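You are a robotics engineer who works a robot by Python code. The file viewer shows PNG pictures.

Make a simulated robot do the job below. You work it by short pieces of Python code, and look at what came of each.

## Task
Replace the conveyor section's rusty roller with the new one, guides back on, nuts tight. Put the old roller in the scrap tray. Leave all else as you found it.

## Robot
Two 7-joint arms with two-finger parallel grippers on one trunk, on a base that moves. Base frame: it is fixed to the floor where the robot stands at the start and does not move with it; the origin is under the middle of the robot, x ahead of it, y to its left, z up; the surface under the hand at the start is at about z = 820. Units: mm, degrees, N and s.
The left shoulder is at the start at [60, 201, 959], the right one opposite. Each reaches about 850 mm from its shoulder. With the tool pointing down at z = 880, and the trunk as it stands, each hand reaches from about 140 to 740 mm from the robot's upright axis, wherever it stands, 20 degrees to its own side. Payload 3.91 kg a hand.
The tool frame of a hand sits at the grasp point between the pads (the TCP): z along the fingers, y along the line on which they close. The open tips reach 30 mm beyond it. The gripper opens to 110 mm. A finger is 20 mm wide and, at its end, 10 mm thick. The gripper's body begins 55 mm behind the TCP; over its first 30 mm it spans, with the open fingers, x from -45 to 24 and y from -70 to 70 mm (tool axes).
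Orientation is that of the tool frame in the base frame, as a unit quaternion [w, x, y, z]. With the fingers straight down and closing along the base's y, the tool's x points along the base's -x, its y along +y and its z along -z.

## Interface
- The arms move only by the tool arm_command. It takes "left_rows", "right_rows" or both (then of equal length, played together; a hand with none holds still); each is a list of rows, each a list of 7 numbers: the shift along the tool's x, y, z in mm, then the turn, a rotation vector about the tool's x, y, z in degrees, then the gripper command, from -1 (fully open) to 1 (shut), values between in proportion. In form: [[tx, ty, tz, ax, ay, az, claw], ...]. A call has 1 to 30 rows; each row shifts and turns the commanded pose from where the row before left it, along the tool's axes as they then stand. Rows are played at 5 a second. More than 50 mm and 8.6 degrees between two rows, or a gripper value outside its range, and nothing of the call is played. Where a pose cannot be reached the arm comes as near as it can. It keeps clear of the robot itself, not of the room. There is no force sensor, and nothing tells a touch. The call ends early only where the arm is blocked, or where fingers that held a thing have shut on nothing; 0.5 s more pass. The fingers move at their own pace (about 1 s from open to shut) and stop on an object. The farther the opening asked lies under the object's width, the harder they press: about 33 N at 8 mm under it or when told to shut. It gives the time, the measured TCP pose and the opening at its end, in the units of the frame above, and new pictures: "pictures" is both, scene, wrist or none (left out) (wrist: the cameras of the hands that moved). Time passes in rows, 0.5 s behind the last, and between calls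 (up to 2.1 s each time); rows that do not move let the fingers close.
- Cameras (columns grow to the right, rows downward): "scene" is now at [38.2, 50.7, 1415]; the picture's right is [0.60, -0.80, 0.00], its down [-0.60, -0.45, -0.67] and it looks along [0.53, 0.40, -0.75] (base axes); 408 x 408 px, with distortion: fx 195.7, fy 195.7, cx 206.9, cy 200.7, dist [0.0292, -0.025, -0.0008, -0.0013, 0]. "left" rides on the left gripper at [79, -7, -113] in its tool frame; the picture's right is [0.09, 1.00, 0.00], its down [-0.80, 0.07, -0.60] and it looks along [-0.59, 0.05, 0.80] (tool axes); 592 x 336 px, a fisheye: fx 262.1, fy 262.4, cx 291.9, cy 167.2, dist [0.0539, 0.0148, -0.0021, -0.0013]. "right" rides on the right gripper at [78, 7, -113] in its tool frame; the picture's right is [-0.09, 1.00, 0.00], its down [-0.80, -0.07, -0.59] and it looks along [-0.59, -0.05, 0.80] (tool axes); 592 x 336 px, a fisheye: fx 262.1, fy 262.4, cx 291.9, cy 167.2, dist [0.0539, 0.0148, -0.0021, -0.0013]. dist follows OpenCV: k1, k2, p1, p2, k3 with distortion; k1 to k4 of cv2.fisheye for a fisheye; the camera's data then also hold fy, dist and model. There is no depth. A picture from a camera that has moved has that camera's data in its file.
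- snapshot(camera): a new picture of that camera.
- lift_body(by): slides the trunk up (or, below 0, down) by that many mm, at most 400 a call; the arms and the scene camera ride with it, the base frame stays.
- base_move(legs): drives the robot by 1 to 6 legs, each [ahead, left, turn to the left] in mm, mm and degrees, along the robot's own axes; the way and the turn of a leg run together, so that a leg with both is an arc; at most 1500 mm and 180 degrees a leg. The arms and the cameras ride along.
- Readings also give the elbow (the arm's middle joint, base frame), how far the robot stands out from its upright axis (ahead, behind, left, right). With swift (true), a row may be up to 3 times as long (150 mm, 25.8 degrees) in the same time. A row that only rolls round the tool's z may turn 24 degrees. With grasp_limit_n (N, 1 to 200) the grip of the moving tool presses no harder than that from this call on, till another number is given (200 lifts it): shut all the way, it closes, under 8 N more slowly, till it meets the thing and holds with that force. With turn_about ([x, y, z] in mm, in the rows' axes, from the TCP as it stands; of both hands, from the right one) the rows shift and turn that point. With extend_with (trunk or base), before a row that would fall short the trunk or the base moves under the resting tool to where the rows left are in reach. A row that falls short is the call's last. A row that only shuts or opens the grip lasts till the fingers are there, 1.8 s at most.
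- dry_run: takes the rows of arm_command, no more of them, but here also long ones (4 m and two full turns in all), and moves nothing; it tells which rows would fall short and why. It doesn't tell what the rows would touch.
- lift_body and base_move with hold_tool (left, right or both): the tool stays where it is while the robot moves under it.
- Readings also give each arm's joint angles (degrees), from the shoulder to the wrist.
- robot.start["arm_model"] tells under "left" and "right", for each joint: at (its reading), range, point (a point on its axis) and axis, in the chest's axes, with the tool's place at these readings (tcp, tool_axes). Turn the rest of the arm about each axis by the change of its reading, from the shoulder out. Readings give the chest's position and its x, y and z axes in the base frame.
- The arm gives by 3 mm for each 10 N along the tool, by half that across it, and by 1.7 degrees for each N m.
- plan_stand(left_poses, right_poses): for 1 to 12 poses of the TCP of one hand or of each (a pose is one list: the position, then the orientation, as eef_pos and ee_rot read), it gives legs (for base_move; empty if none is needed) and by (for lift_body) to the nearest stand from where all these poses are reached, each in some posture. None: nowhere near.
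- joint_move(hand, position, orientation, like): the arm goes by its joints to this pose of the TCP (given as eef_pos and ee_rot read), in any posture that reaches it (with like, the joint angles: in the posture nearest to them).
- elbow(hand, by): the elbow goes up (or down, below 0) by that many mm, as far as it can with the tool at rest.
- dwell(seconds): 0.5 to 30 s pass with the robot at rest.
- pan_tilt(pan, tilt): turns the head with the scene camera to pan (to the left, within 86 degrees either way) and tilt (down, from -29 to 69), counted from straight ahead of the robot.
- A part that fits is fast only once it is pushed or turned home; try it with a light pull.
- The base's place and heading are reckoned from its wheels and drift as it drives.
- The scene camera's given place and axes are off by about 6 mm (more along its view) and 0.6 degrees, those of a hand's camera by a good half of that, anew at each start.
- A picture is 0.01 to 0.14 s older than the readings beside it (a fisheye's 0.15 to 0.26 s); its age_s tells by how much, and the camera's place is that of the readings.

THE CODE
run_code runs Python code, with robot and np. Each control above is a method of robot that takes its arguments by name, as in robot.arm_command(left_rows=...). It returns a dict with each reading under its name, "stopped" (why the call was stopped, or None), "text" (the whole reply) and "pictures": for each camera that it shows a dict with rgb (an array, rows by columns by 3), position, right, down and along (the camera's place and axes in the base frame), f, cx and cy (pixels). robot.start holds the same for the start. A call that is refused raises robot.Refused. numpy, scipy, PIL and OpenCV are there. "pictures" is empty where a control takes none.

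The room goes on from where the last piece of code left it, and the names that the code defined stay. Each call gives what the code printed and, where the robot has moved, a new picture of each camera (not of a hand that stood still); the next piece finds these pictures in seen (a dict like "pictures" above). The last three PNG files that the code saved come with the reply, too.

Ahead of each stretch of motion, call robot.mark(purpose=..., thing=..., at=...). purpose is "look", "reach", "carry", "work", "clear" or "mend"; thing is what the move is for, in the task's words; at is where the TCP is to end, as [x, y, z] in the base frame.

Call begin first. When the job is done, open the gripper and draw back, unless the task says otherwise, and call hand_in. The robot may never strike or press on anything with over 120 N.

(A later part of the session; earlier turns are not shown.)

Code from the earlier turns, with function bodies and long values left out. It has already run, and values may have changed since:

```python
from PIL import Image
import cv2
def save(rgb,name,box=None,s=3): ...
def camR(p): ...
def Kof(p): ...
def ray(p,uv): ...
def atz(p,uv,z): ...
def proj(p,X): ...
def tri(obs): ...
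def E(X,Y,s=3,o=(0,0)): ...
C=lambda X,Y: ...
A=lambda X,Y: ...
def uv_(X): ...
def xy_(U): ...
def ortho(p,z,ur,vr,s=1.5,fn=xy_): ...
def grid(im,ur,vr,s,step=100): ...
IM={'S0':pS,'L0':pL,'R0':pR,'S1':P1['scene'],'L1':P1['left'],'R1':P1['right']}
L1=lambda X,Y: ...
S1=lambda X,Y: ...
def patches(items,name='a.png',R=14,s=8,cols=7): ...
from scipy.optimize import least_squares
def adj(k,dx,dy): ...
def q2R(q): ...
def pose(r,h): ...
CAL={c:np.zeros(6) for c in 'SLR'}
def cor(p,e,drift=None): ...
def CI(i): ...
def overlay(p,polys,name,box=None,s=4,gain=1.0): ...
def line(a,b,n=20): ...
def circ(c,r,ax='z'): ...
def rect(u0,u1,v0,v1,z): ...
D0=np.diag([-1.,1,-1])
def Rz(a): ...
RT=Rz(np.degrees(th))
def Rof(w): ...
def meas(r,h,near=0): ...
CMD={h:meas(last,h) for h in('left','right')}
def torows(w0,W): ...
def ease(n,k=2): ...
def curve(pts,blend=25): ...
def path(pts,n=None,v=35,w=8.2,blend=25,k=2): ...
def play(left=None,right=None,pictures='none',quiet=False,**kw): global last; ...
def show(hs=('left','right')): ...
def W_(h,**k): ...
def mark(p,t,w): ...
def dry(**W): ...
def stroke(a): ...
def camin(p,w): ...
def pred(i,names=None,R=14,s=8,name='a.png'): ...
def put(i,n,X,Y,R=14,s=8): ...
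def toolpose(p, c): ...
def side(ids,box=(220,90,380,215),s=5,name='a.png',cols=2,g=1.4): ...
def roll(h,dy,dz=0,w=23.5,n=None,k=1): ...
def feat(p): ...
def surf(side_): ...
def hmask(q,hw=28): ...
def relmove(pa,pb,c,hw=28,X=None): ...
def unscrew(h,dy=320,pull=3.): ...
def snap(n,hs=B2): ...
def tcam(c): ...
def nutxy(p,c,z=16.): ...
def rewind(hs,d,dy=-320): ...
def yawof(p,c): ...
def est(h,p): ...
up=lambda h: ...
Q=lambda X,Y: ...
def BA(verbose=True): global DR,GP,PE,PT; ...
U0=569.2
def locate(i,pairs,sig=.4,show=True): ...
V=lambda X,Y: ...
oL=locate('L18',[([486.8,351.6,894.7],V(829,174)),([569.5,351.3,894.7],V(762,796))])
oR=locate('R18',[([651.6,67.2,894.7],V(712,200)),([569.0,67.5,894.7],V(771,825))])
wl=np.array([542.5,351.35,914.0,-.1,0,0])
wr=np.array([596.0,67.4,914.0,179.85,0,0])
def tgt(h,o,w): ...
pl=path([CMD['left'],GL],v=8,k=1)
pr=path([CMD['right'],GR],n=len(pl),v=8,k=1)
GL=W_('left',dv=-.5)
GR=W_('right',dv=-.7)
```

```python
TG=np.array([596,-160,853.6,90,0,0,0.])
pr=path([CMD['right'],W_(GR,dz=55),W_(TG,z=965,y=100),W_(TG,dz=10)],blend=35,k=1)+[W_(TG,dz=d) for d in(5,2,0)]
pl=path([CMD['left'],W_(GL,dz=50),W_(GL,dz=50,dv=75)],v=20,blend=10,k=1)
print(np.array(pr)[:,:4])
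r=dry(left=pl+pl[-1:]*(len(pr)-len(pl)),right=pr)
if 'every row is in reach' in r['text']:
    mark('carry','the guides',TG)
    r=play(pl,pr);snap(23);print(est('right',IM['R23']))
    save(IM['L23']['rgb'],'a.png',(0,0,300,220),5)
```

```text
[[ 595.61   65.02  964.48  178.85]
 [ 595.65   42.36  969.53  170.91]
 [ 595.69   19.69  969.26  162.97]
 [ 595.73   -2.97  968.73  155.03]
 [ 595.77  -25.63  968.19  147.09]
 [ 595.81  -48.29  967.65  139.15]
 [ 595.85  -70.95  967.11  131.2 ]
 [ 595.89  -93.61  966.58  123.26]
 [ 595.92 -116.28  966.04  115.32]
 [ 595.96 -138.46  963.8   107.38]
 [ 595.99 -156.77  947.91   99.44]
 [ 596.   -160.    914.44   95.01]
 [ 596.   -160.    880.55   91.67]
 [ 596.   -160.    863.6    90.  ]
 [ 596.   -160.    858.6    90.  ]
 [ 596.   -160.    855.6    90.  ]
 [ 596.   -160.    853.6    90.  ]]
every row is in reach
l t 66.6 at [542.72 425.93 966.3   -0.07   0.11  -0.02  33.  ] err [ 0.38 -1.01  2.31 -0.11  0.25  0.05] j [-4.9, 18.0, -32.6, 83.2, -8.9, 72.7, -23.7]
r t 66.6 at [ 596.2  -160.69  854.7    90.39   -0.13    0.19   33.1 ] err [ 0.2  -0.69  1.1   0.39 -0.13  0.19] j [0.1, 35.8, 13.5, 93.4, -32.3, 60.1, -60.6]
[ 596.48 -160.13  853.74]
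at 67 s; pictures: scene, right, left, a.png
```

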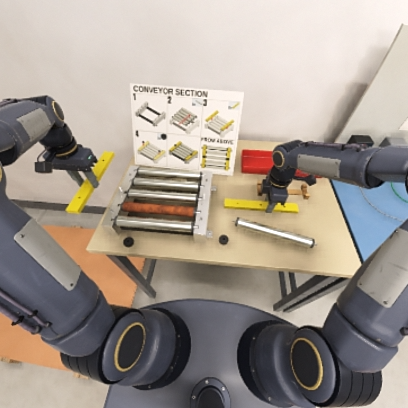

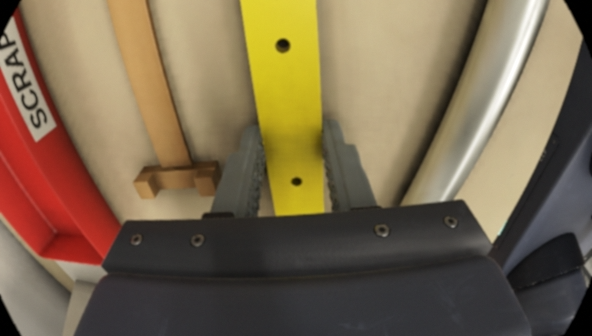

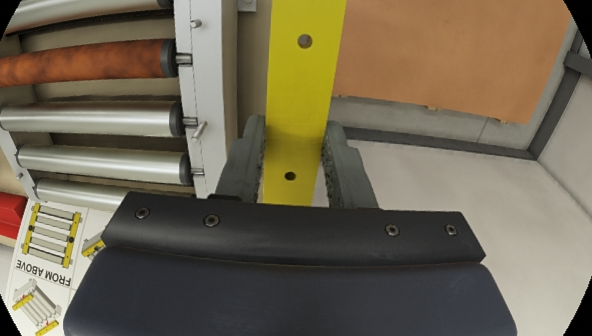

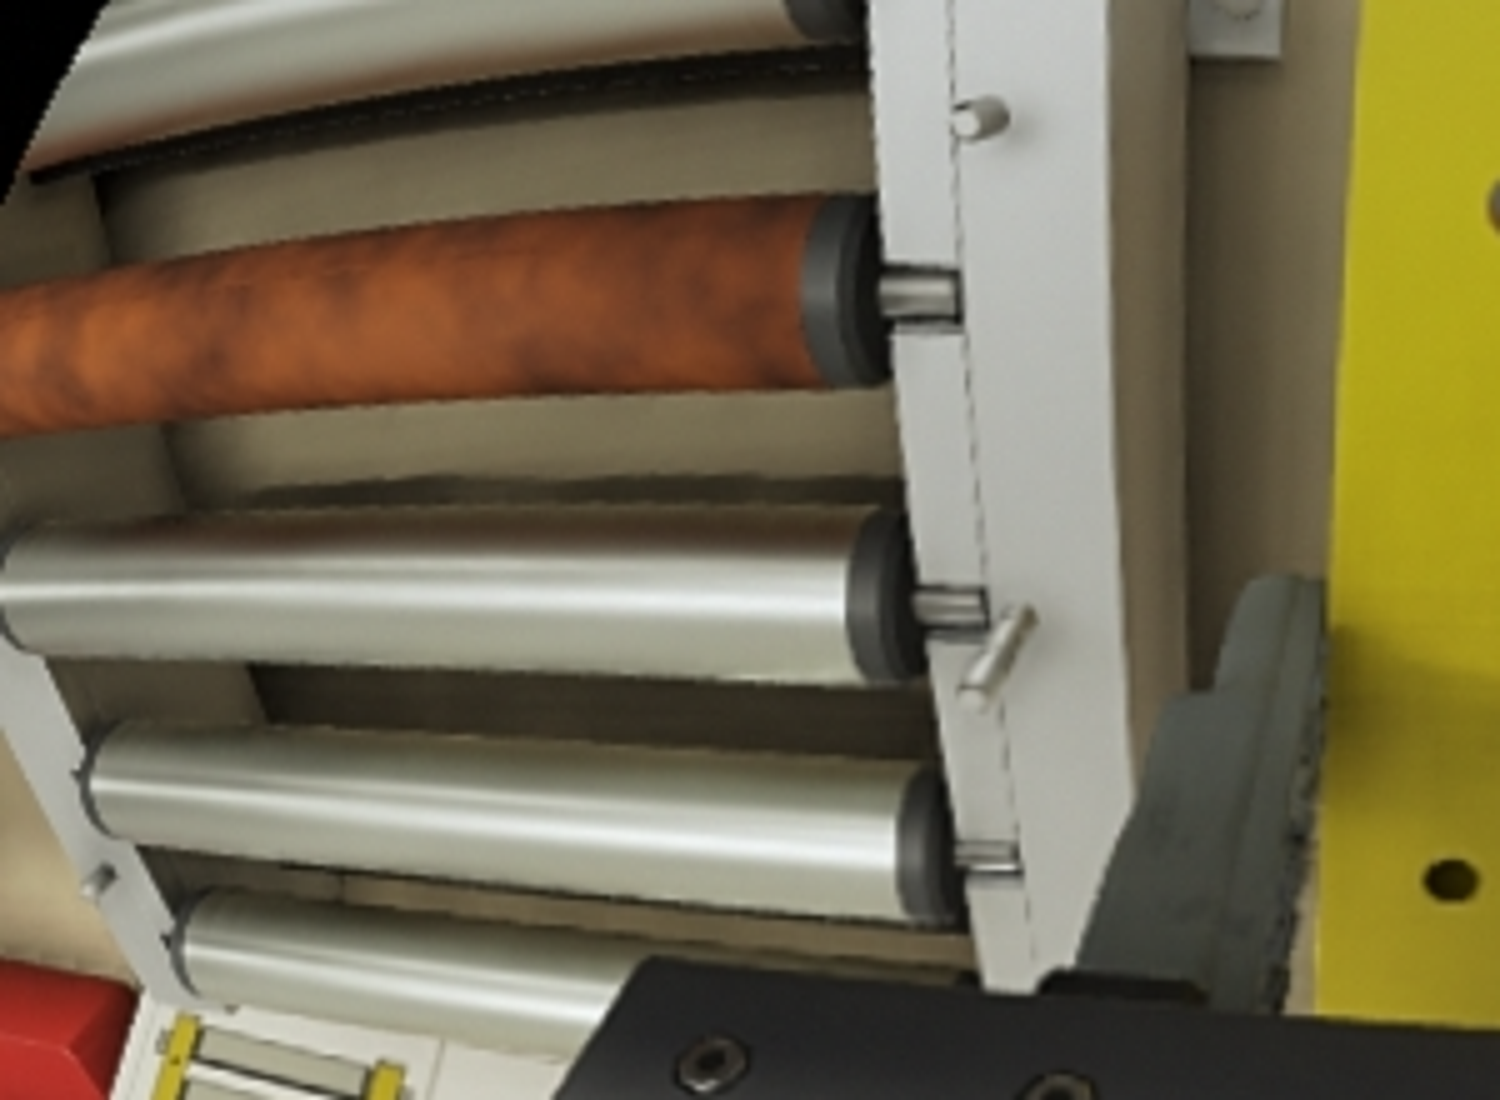

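```python
k=tcam('L')
for X,Y in[(985,611),(1030,612),(1070,640),(1100,727),(1150,748),(1200,860),(1275,1040)]:
    d=ray(k,V(X,Y));print(k['position']+d*(10-k['position'][0])/d[0])
F5=lambda X,Y:E(X,Y,5)
locate('L23',[([486.8,351.5,892.5],F5(965,121)),([569.5,351.3,910],F5(973,694))])
p=CI('L23')
for n,q in dict(slot1=(884,262),slot2=(958,264),slot3=(963,334),slot4=(891,333),railout=(1110,300),pinbase=(992,116),studbase=(1023,619)).items(): print(n,uv_(atz(p,F5(*q),882)))
for z in(872,874,876,878): print(z,[uv_(atz(p,F5(*q),z))[:2] for q in[(850,195),(860,388),(885,510),(895,684),(930,766),(937,922)]],[uv_(atz(CI('L1'),L1(*q),z))[:2] for q in[(600,508),(600,635)]])
M=[]
for k_ in range(-2,3):
    for v in(323,330.5,88.3,95.8): M+=[circ([U0+54*k_,v,876],16,'v')]
    M+=[circ([U0+54*k_,344.5,876],4,'v')]
overlay(p,M,'a.png',(0,0,300,220),5)
TRAY=[rect(770,880,-385,-68,821),rect(770,880,-385,-68,856)]
overlay(CI('R2'),TRAY,'b.png',(430,50,592,280),4);overlay(CI('S1'),TRAY,'c.png',(220,130,350,200),10)
```

```text
[10.   24.34 26.91]
[10.   30.03 27.87]
[10.   33.72 21.51]
[10.   33.06  2.28]
[10.   37.76 -1.  ]
[ 10.    37.94 -19.78]
[ 10.    38.05 -42.83]
L23 tool [543.21 425.3  965.36  -0.17   0.14   0.06] res [ 0.2 -0.6 -0.3  0.7]
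slot1 [509.52 333.26 882.  ]
slot2 [509.94 345.32 882.  ]
slot3 [520.99 345.36 882.  ]
slot4 [520.84 333.37 882.  ]
railout [515.25 369.01 882.  ]
pinbase [487.72 351.73 882.  ]
studbase [570.57 351.48 882.  ]
872 [array([500.69, 324.02]), array([533.17, 322.42]), array([555.47, 324.28]), array([590.96, 321.11]), array([609.26, 325.54]), array([649.78, 320.49])] [array([499.34, 246.55]), array([538.06, 234.32])]
874 [array([500.36, 324.92]), array([532.51, 323.34]), array([554.6 , 325.19]), array([589.74, 322.04]), array([607.86, 326.44]), array([647.99, 321.44])] [array([498.15, 248.13]), array([536.56, 236.  ])]
876 [array([500.02, 325.83]), array([531.86, 324.27]), array([553.73, 326.09]), array([588.52, 322.98]), array([606.47, 327.33]), array([646.2 , 322.38])] [array([496.95, 249.71]), array([535.06, 237.68])]
878 [array([499.69, 326.74]), array([531.21, 325.19]), array([552.86, 327.  ]), array([587.31, 323.92]), array([605.08, 328.22]), array([644.41, 323.32])] [array([495.76, 251.3 ]), array([533.56, 239.36])]
at 67 s; pictures: a.png, b.png, c.png
```

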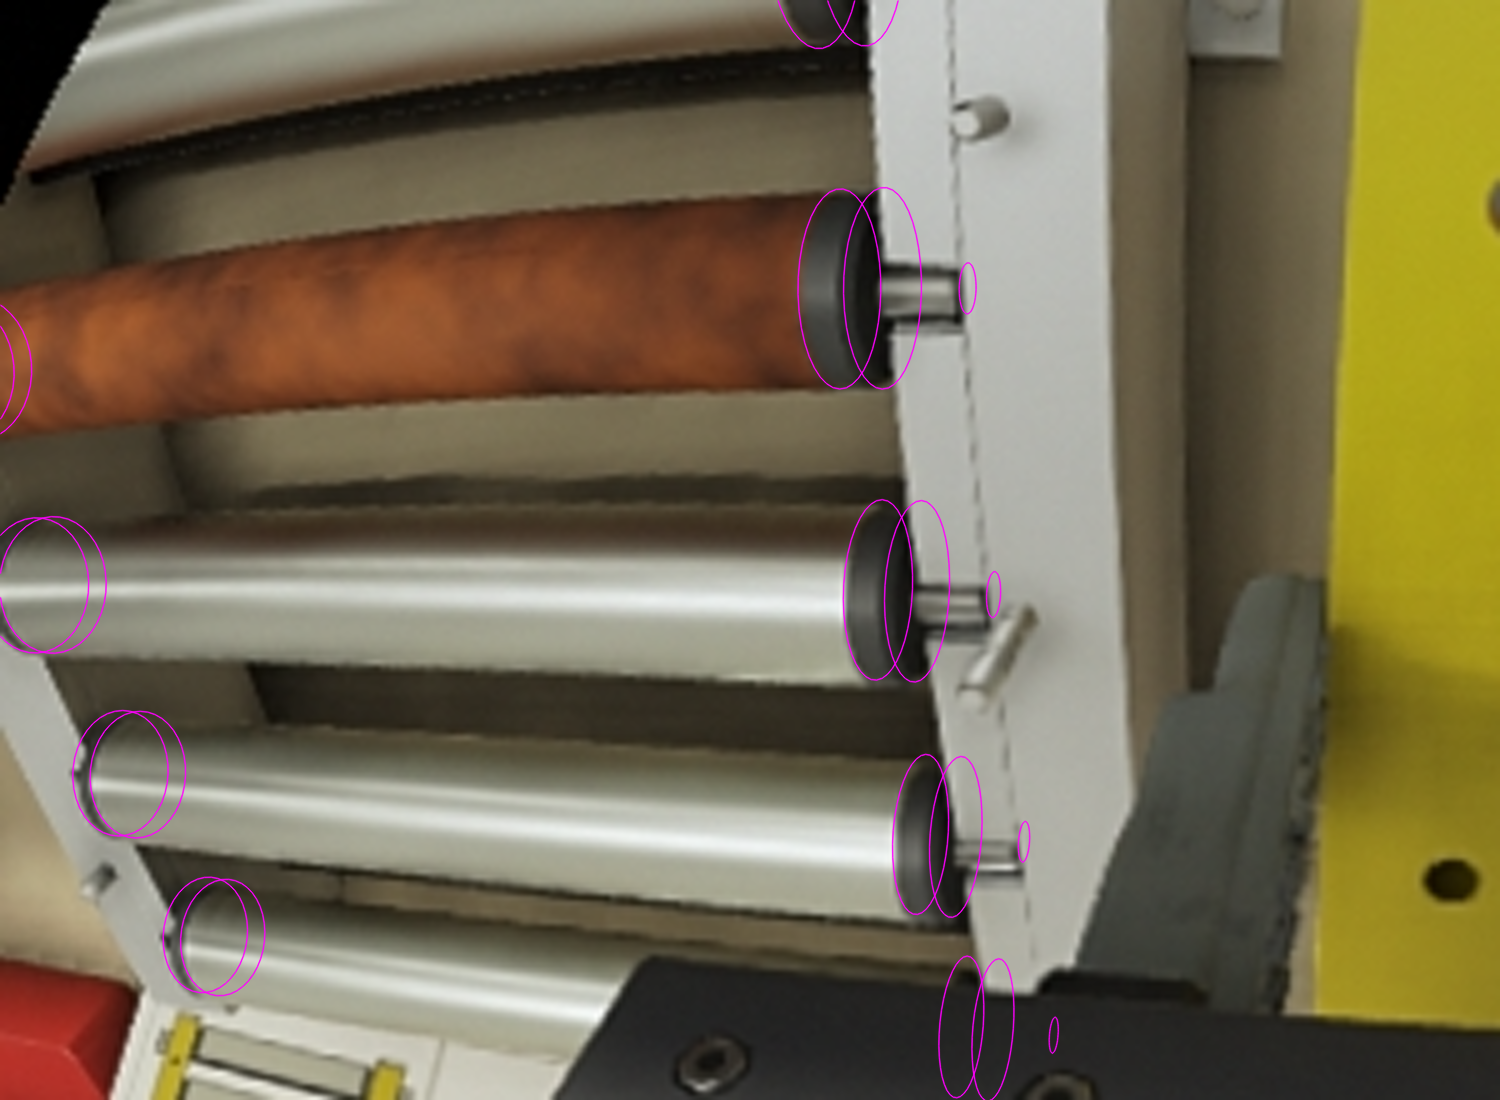

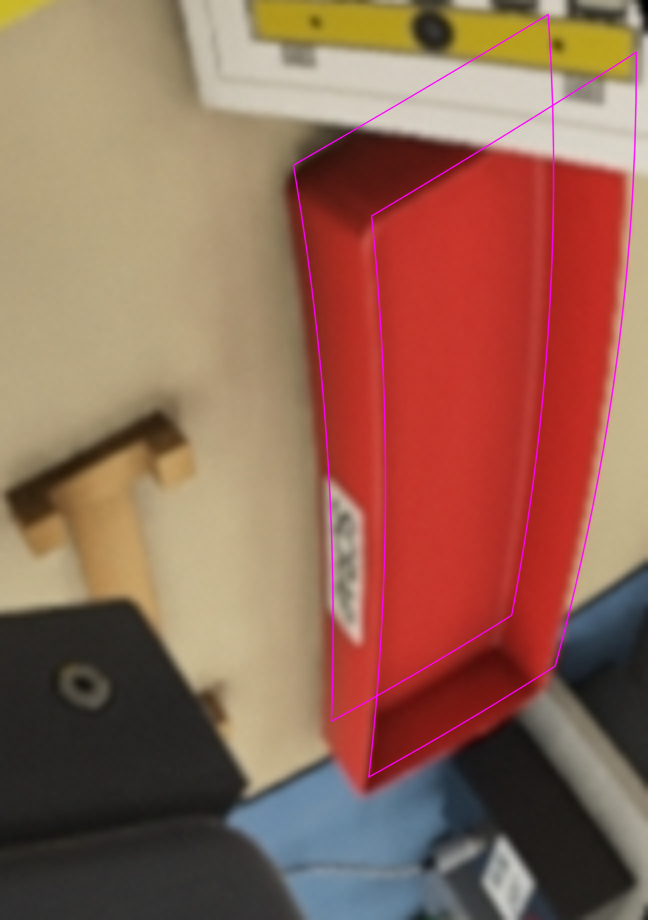

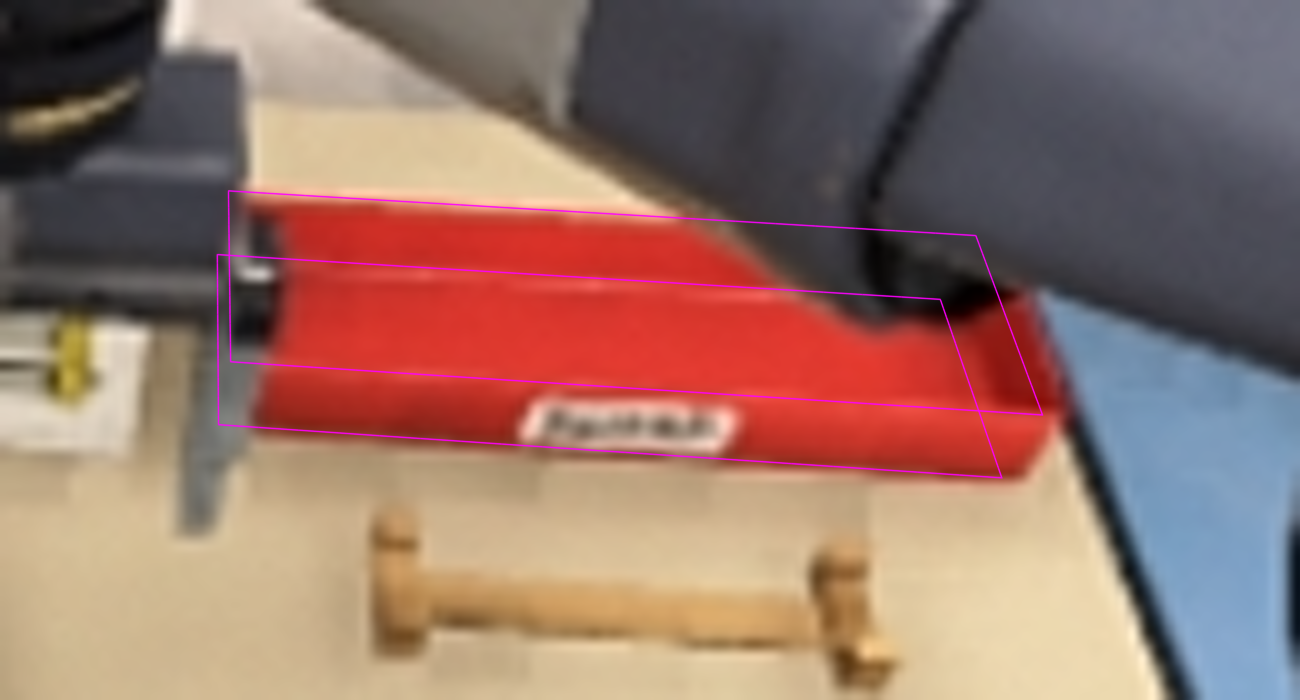

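```python
mark('clear','the guide',TG)
r=play(right=[W_('right',dz=-.7),W_('right',dz=-.7,o=46)]);snap(24,['right']);TG=CMD['right'].copy()
RO=np.array([514.8,209.8,896,89.9,0,0,44.])
pr=path([CMD['right'],W_('right',z=962),W_(RO,z=962),W_(RO,dz=22)],v=38,blend=35,k=1)+[W_(RO,dz=d) for d in(10,3,0,0)]
print(np.array(pr)[:,:3])
r=dry(right=pr)
if 'every row is in reach' in r['text']:
    mark('reach','the rusty roller',RO)
    r=play(right=pr);snap(25);print(est('right',IM['R25']))
    side(['R24','R25'],box=(140,0,450,215),s=3,g=1.1)
```

```text
r t 67.7 at [ 595.56 -161.51  851.7    90.39    0.29   -0.22   46.3 ] err [-0.44 -1.51 -1.2   0.39  0.29 -0.22] j [0.4, 35.8, 13.4, 93.8, -32.4, 59.1, -60.7]
[[ 596.   -160.    871.05]
 [ 596.   -160.    907.35]
 [ 595.45 -157.49  943.37]
 [ 589.31 -129.54  961.82]
 [ 581.53  -94.09  962.  ]
 [ 573.74  -58.64  962.  ]
 [ 565.96  -23.19  962.  ]
 [ 558.17   12.27  962.  ]
 [ 550.39   47.72  962.  ]
 [ 542.6    83.17  962.  ]
 [ 534.82  118.63  962.  ]
 [ 527.03  154.08  962.  ]
 [ 519.27  189.46  960.79]
 [ 514.8   209.8   936.15]
 [ 514.8   209.8   918.  ]
 [ 514.8   209.8   906.  ]
 [ 514.8   209.8   899.  ]
 [ 514.8   209.8   896.  ]
 [ 514.8   209.8   896.  ]]
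every row is in reach
r t 72.2 at [516.11 208.3  894.8   90.23  -0.03  -0.16  43.2 ] err [ 1.31 -1.5  -1.2   0.33 -0.03 -0.16] j [-41.2, 62.2, 19.8, 62.3, -30.3, 76.6, -24.8]
[516.32 208.73 895.12]
at 72 s; pictures: scene, right, a.png
```

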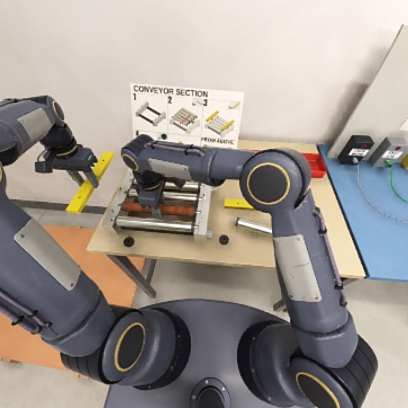

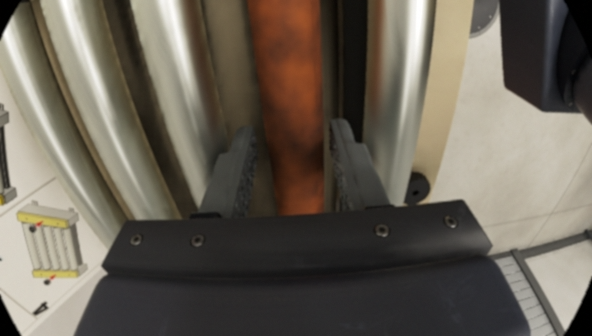

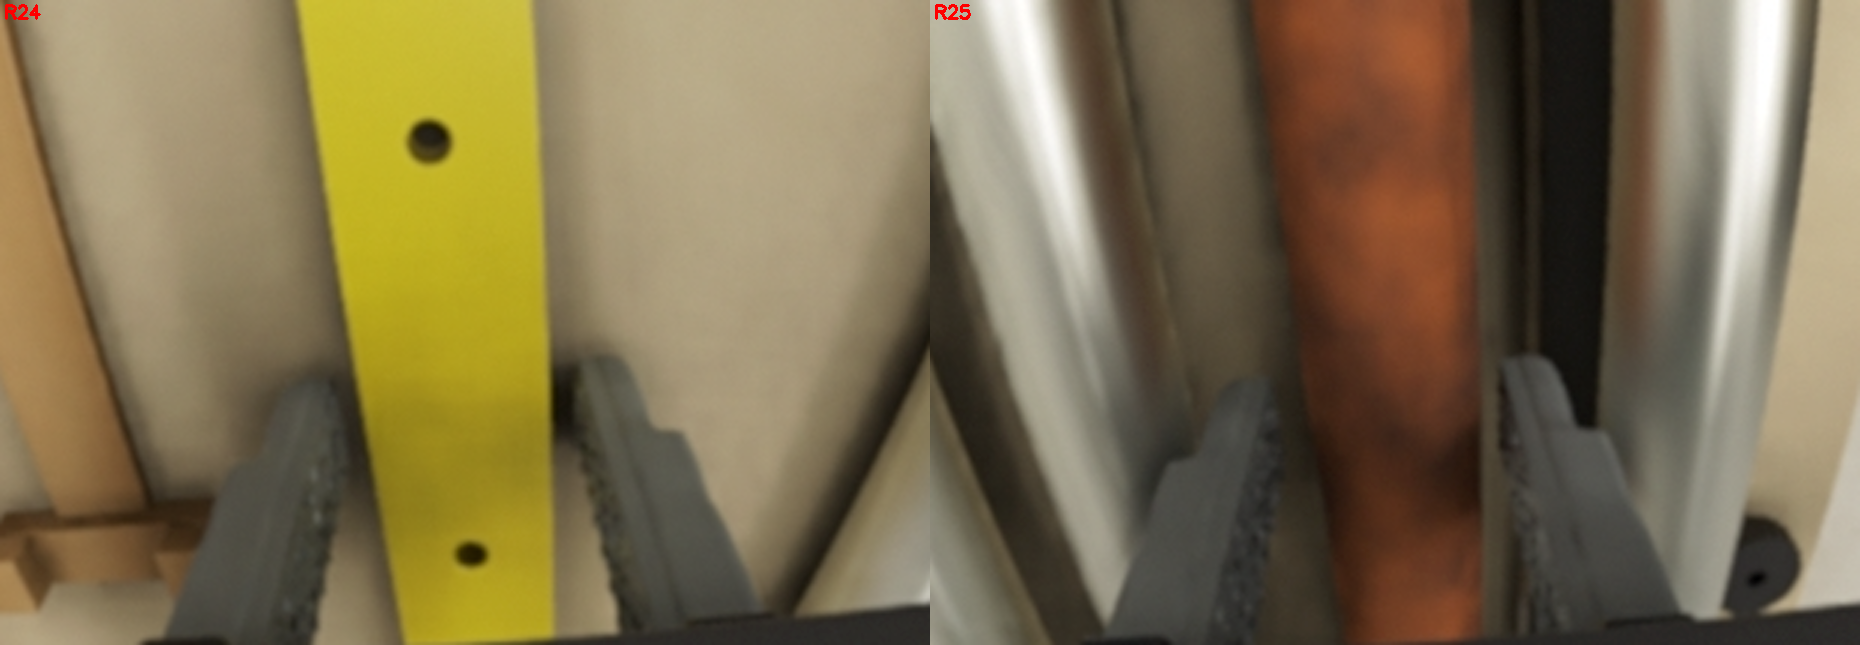

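```python
k=tcam('R');T3=lambda X,Y:E(X-930,Y,3,(140,0))
for a,b in[((1253,5),(1472,5)),((1292,300),(1479,300)),((1340,630),(1482,630))]:
    A1,B1=atz(k,T3(*a),19),atz(k,T3(*b),19);print((A1+B1)/2,B1[1]-A1[1])
RO=W_('right',du=-1.0)
mark('reach','the rusty roller',RO)
r=play(right=[RO,W_(RO,o=0)]);snap(26);RO=CMD['right'].copy()
mark('carry','the rusty roller',W_(RO,dz=20))
r=play(right=[W_(RO,dz=d) for d in(3,8,15,20)]);snap(27)
side(['L26','L27'],box=(60,0,260,120),s=4.5,g=1.1)
for tv in(0,-15,-25):
    TT=np.array([821,-234,860,90,0,tv,0.]);TT[0]-=19*np.sin(np.radians(-tv));print(tv,uv_(Rof(TT)[:,2]))
    pr=path([CMD['right'],W_(RO,z=975),W_(TT,u=600,v=-150,z=975,tv=tv/3),W_(TT,z=945,du=-10),TT],v=38,blend=50,k=1)
    dry(right=pr)
```

```text
[76.4   2.75 19.  ] 32.663608602936876
[27.35  1.89 19.  ] 32.233099931896604
[-52.9    0.71  19.  ] 32.78274739498189
r t 73.3 at [514.69 207.67 894.6   89.98   0.09   0.07  31.  ] err [ 0.89 -2.13 -1.4   0.08  0.09  0.07] j [-41.0, 61.9, 19.8, 62.9, -30.1, 76.2, -24.4]
r t 74.5 at [513.58 209.26 916.6   89.98   0.09   0.07  31.  ] err [-0.22 -0.54  0.6   0.08  0.09  0.07] j [-41.7, 61.0, 20.1, 60.8, -29.5, 79.0, -24.9]
0 [ 0.  0. -1.]
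right hand would fall short: row 17, 18 (row 17: joint 4 at its end (1 is at the shoulder); short by 7.0 mm and 0.0 degrees; no clear posture reaches the last pose from here; it does with the base 100.0 mm ahead and 0.0 to the left; it does with the tool turned by [11.0, -28.0, 0.0] degrees about the base axes; with extend_with the robot looks for a place from which the rows are in reach)
-15 [ 0.26 -0.   -0.97]
every row is in reach
-25 [ 0.42 -0.   -0.91]
every row is in reach
at 75 s; pictures: scene, right, a.png
```

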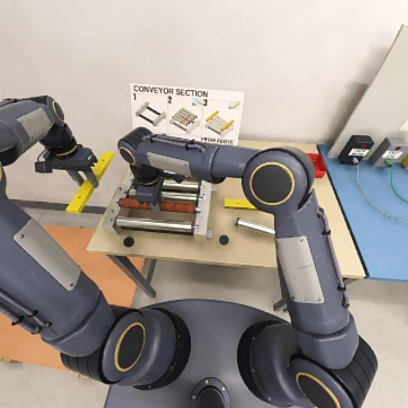

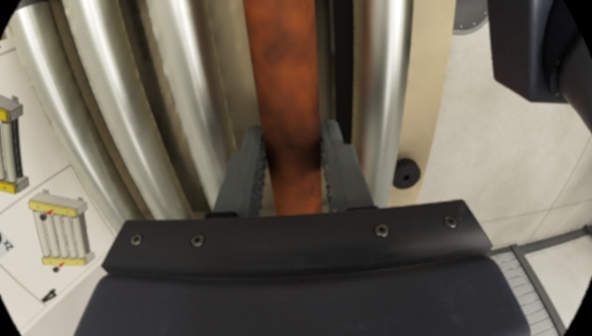

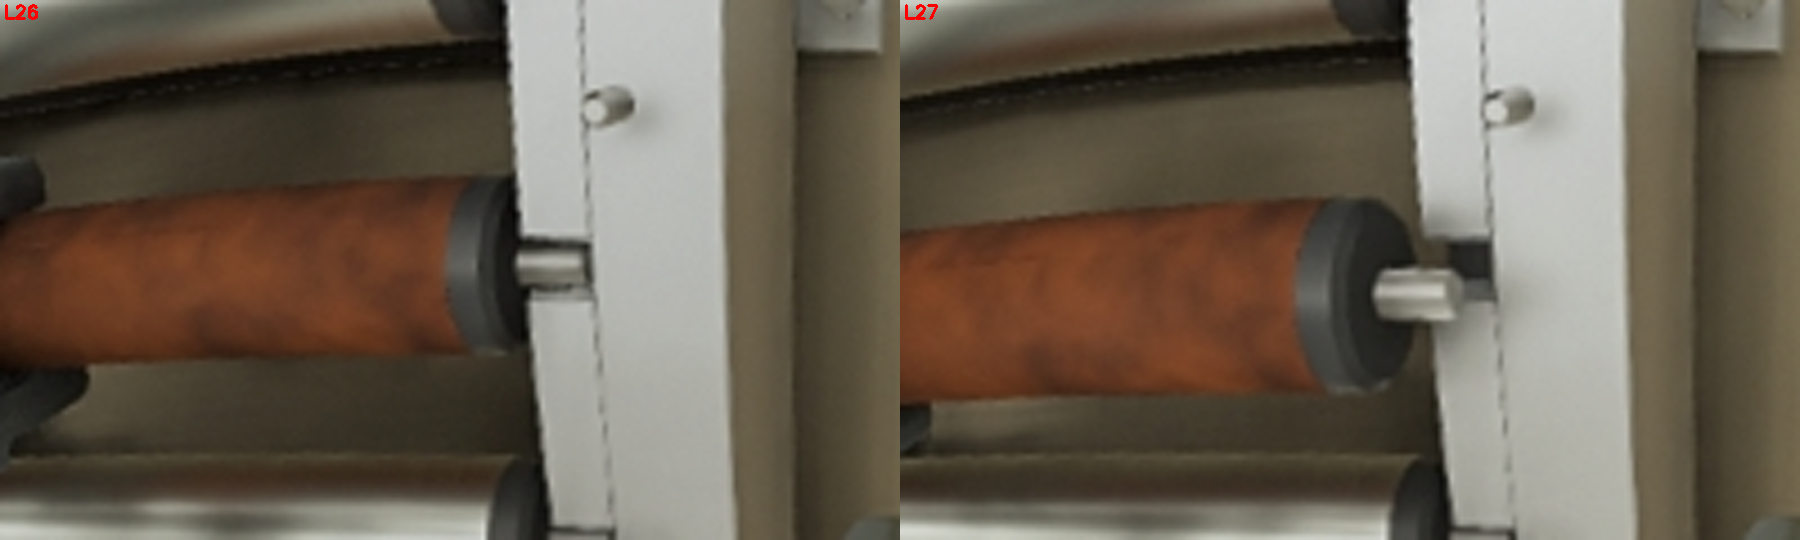

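```python
TT=np.array([812,-234,860.5,90,0,-13,0.])
pr=path([CMD['right'],W_(RO,z=972),W_(TT,u=610,v=-195,z=965,tv=-5),W_(TT,z=930,du=-6),W_(TT,z=902,du=-1)],v=38,blend=50,k=1)
print(np.array(pr)[:,:3])
r=dry(right=pr+[TT])
if 'every row is in reach' in r['text']:
    mark('carry','the rusty roller',TT)
    r=play(right=pr);snap(28,['right']);IM['S28']=robot.snapshot(camera='scene')['pictures']['scene']
    TRAY=[rect(767,875,-395,-74,856),rect(800,832,-370,-98,840)]
    overlay(CI('R28'),TRAY,'b.png',(100,0,500,230),3);overlay(CI('S28'),TRAY,'c.png',(220,120,350,200),10)
```

```text
[[ 513.8   209.8   934.7 ]
 [ 517.22  195.43  965.91]
 [ 525.71  159.67  971.13]
 [ 534.36  123.28  970.5 ]
 [ 543.01   86.89  969.87]
 [ 551.66   50.5   969.25]
 [ 560.31   14.11  968.62]
 [ 568.95  -22.28  967.99]
 [ 577.6   -58.67  967.36]
 [ 586.25  -95.06  966.73]
 [ 594.9  -131.45  966.1 ]
 [ 606.   -167.03  965.  ]
 [ 630.76 -194.1   961.16]
 [ 665.44 -206.03  955.1 ]
 [ 701.57 -213.22  948.65]
 [ 737.71 -220.41  942.19]
 [ 773.77 -227.57  935.3 ]
 [ 806.65 -233.77  920.04]
 [ 811.   -234.    902.  ]]
every row is in reach
r t 79.3 at [ 812.37 -235.64  899.5    90.03    0.31  -13.18   31.  ] err [ 1.37 -1.64 -2.5   0.03  0.31 -0.18] j [2.4, 59.4, 12.5, 36.0, -32.0, 73.9, -83.7]
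at 79 s; pictures: scene, right, b.png, c.png
```

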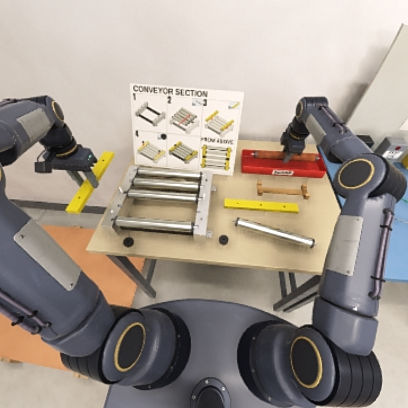

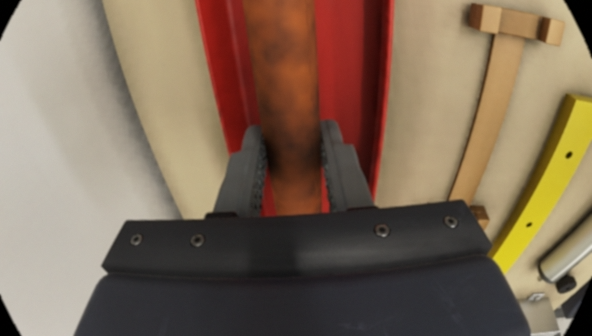

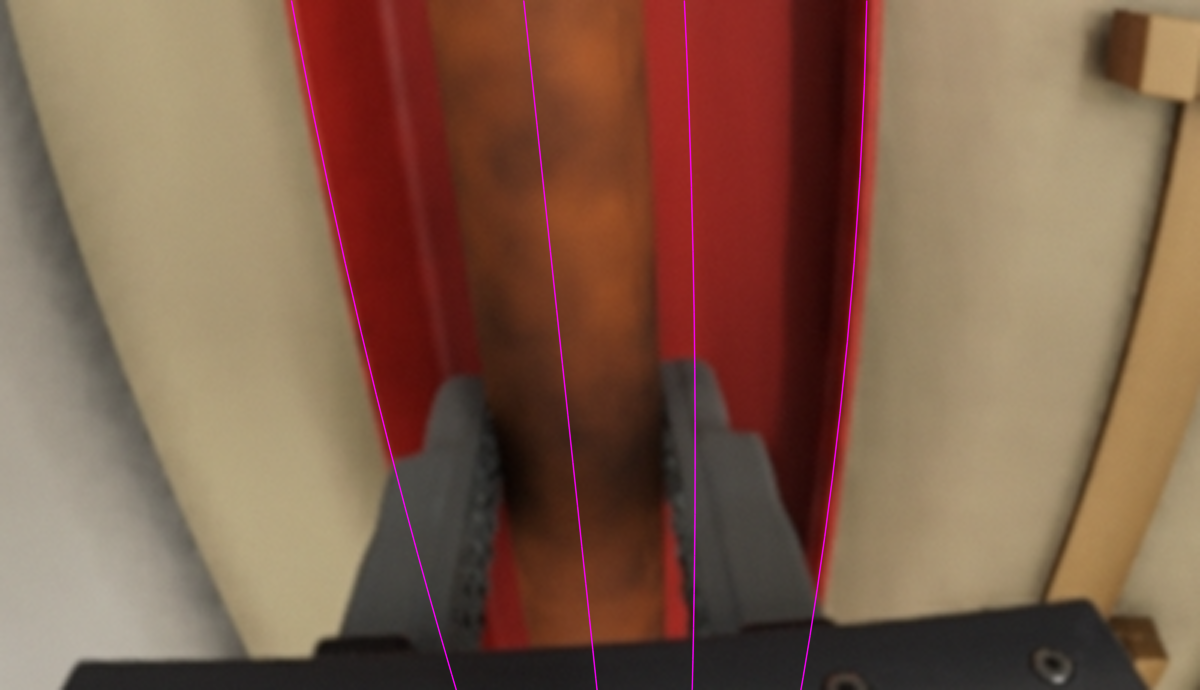

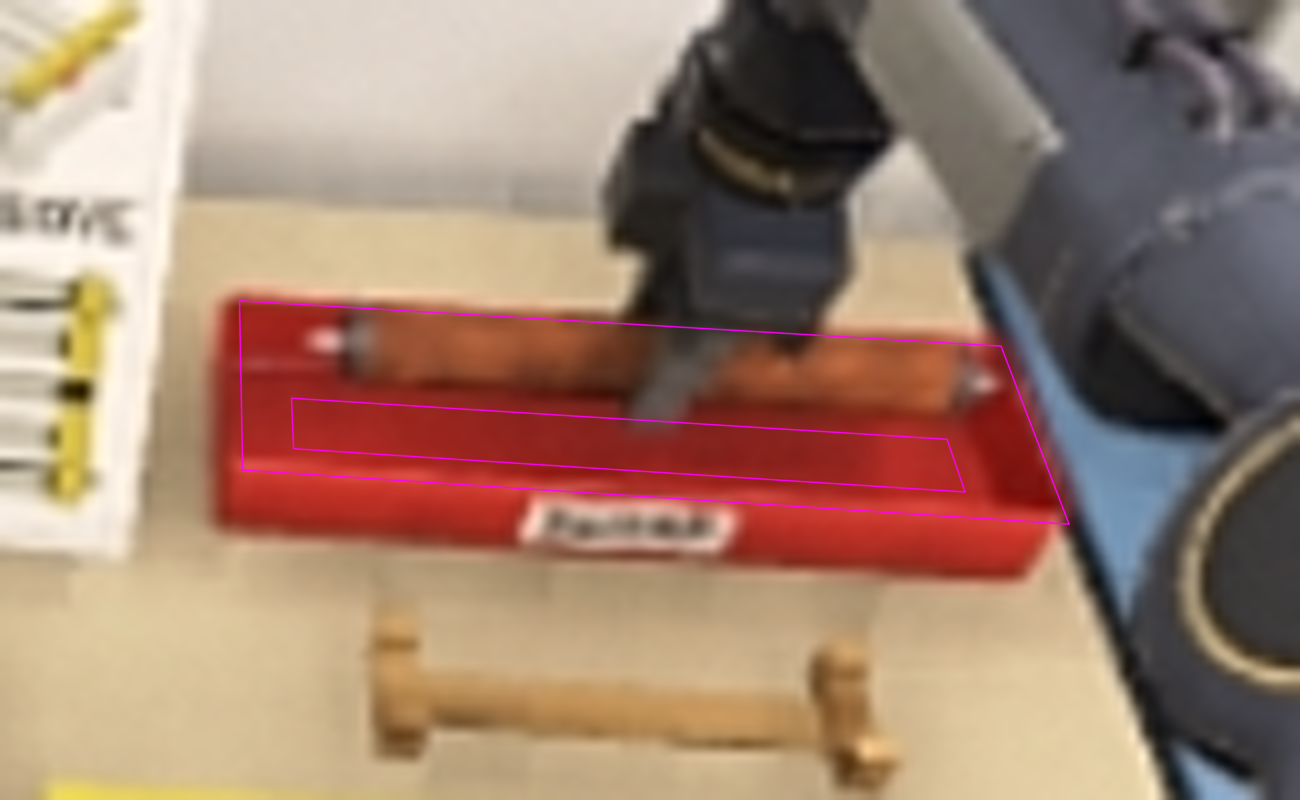

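```python
TT=W_(TT,v=-230,z=860.5)
mark('carry','the rusty roller',TT)
r=play(right=path([CMD['right'],W_(TT,dz=2)],v=16,k=1)+[TT,W_(TT,o=41)]);snap(29,['right'])
def rollerM(u,v,a,z=837.5,h1=113.6,h2=121.1,h3=135.2,r=16):
    d=np.array([-np.sin(np.radians(a)),np.cos(np.radians(a)),0]);n=np.array([d[1],-d[0],0]);t=np.linspace(0,2*np.pi,40);c=np.array([u,v,z]);M=[]
    for s,rr in[(h1,r),(h2,r),(h3,4),(h2,4)]:
        for sg in(1,-1): M.append(c+sg*s*d+rr*(np.outer(np.cos(t),n)+np.outer(np.sin(t),[0,0,1])))
    return M
p=CI('R1');a=uv_(atz(p,E(668,146),837.5));b=uv_(atz(p,E(172,137),837.5));print(a,b,(a+b)/2,np.degrees(np.arctan2(-(a-b)[0],(a-b)[1])))
def multi(items,M,name='a.png',R=30,s=7,cols=4,gain=1.2):
    T=[]
    for i,X in items:
        p=CI(i);q=proj(p,xy_(X));H,Wd=p['rgb'].shape[:2];x0=int(np.clip(q[0]-R,0,Wd-2*R));y0=int(np.clip(q[1]-R,0,H-2*R))
        overlay(p,M,'/tmp/t.bmp',(x0,y0,x0+2*R,y0+2*R),s,gain);t=np.array(Image.open('/tmp/t.bmp'));cv2.putText(t,'%s %d %d'%(i,x0,y0),(4,18),0,.6,(255,0,0),1);T.append(t)
    while len(T)%cols: T.append(np.zeros_like(T[0]))
    Image.fromarray(np.vstack([np.hstack(T[i:i+cols]) for i in range(0,len(T),cols)])).save(name)
c=(a+b)/2;ang=np.degrees(np.arctan2(-(a-b)[0],(a-b)[1]))
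multi([(i,a) for i in['R1','R15','R18','R17','R2','L0']]+[(i,b) for i in['R1','R15','R18','L0']],rollerM(c[0],c[1],ang))
```

```text
r t 80.8 at [ 814.68 -230.95  861.3    90.12    0.06  -13.22   40.8 ] err [ 2.68 -0.95  0.8   0.12  0.06 -0.22] j [3.4, 61.2, 11.8, 39.7, -32.4, 68.6, -82.1]
[515.84 -49.88 837.5 ] [ 459.05 -282.66  837.5 ] [ 487.45 -166.27  837.5 ] -13.712123700398182
at 81 s; pictures: scene, right, a.png
```

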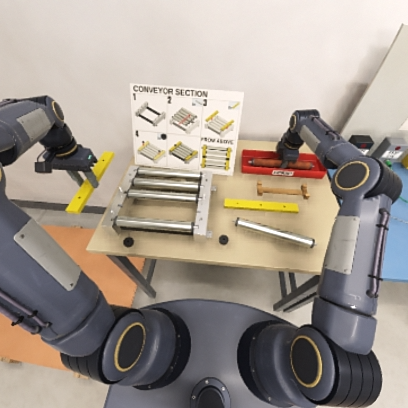

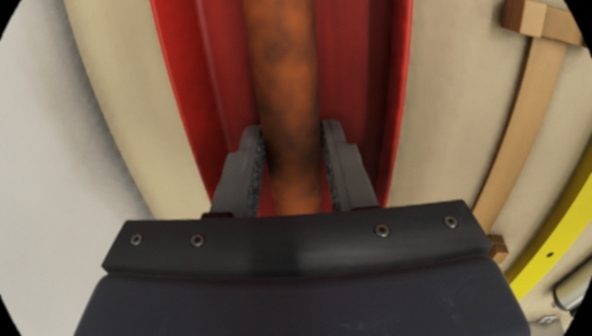

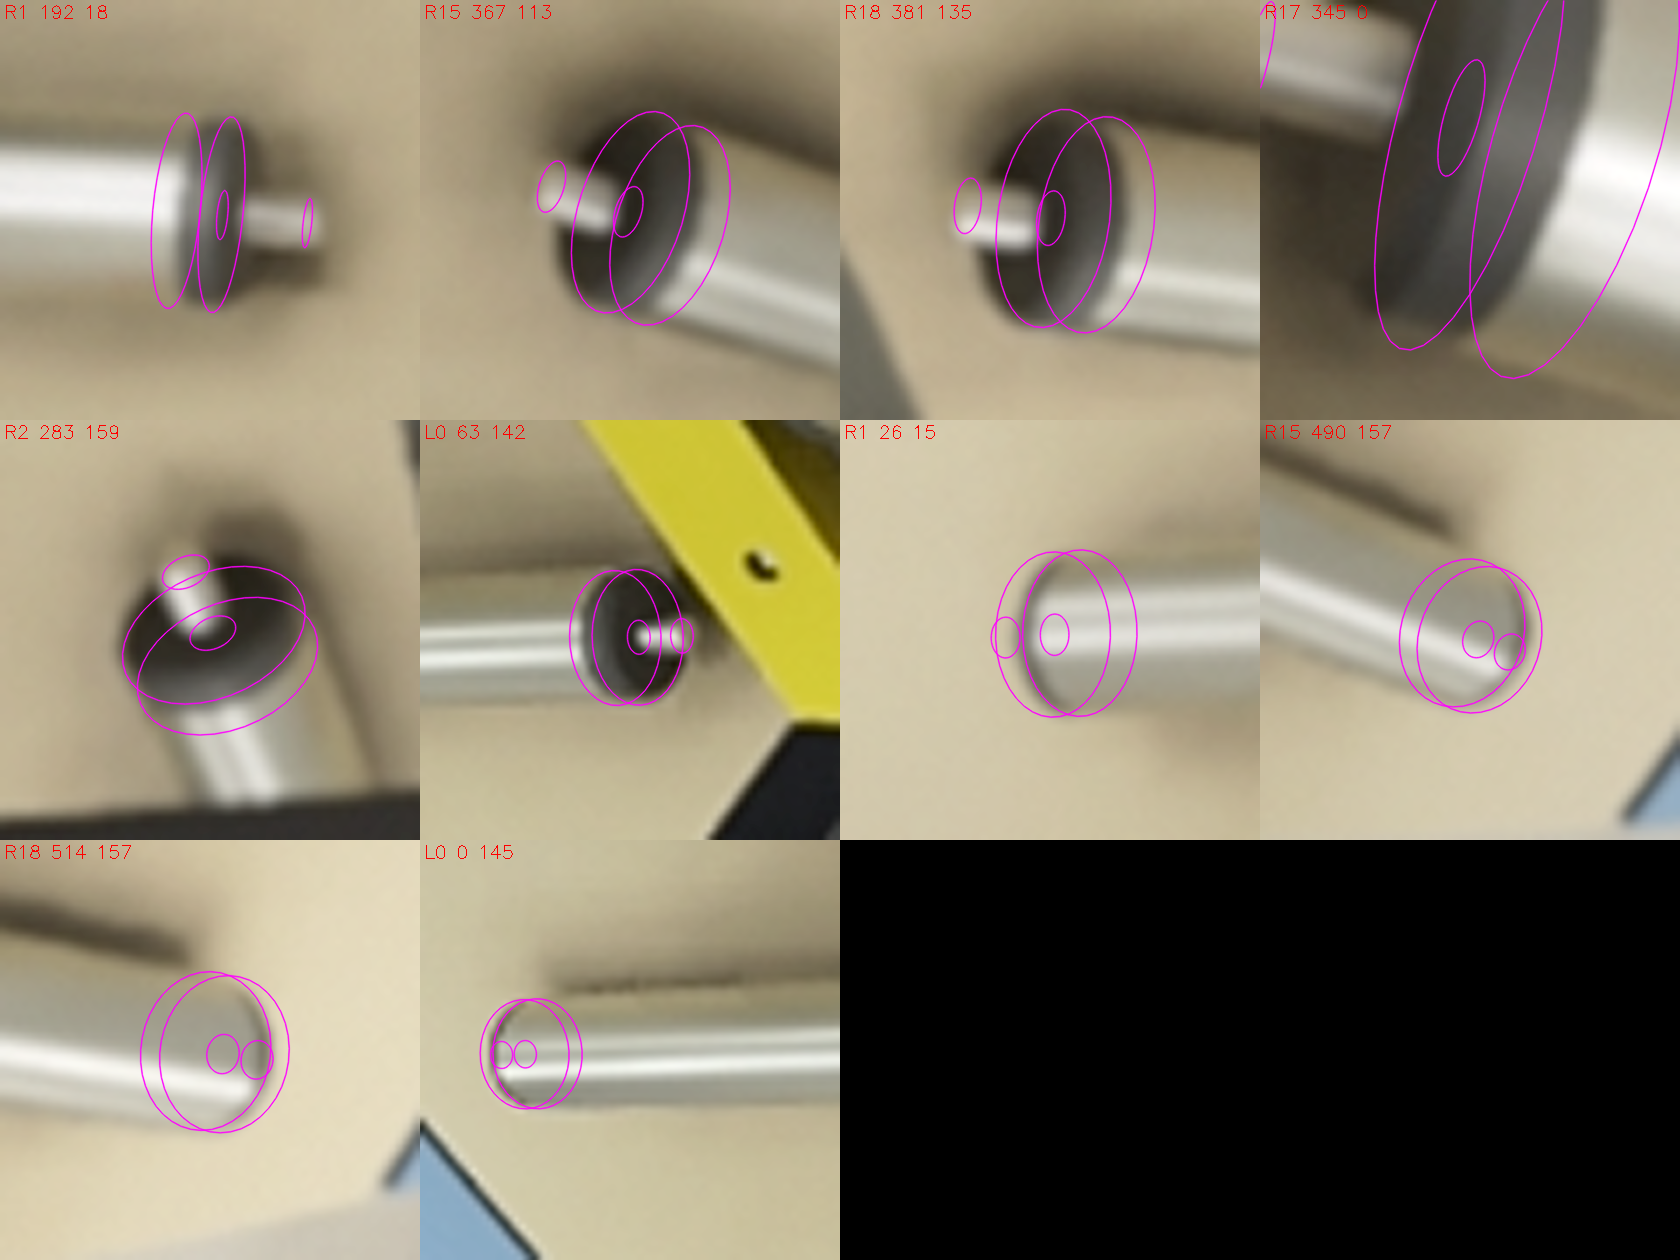

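```python
NW=np.array([487.8,-161.5,857.6,76.1,0,0,56.])
pr=path([CMD['right'],W_('right',z=935,du=-17),W_(NW,z=935),W_(NW,dz=14)],v=38,blend=35,k=1)+[W_(NW,dz=d) for d in(5,0,0)]
print(np.array(pr)[:,[0,1,2,6]])
r=dry(right=pr)
if 'every row is in reach' in r['text']:
    mark('reach','the new roller',NW)
    r=play(right=pr);snap(30,['right']);IM['S30']=robot.snapshot(camera='scene')['pictures']['scene'];print(est('right',IM['R30']))
    side(['R26','R30'],box=(140,0,450,215),s=3,g=1.1)
    overlay(CI('S30'),rollerM(488.4,-162.1,-13.7),'c.png',(210,130,350,270),8)
```

```text
[[ 808.   -230.    878.05   41.  ]
 [ 798.77 -229.71  912.76   41.06]
 [ 771.9  -224.8   933.95   42.14]
 [ 736.82 -217.03  935.     43.84]
 [ 701.69 -209.19  935.     45.56]
 [ 666.56 -201.36  935.     47.27]
 [ 631.43 -193.53  935.     48.99]
 [ 596.3  -185.69  935.     50.7 ]
 [ 561.16 -177.86  935.     52.42]
 [ 526.03 -170.03  935.     54.13]
 [ 493.87 -162.85  924.25   55.7 ]
 [ 487.8  -161.5   889.6    56.  ]
 [ 487.8  -161.5   871.6    56.  ]
 [ 487.8  -161.5   862.6    56.  ]
 [ 487.8  -161.5   857.6    56.  ]
 [ 487.8  -161.5   857.6    56.  ]]
every row is in reach
r t 84.3 at [ 489.51 -162.2   856.1    76.33    0.15   -0.05   56.1 ] err [ 1.71 -0.7  -1.5   0.23  0.15 -0.05] j [-2.6, 21.6, 11.6, 116.4, -30.7, 51.6, -41.4]
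[ 489.72 -161.55  856.62]
at 84 s; pictures: scene, right, a.png, c.png
```

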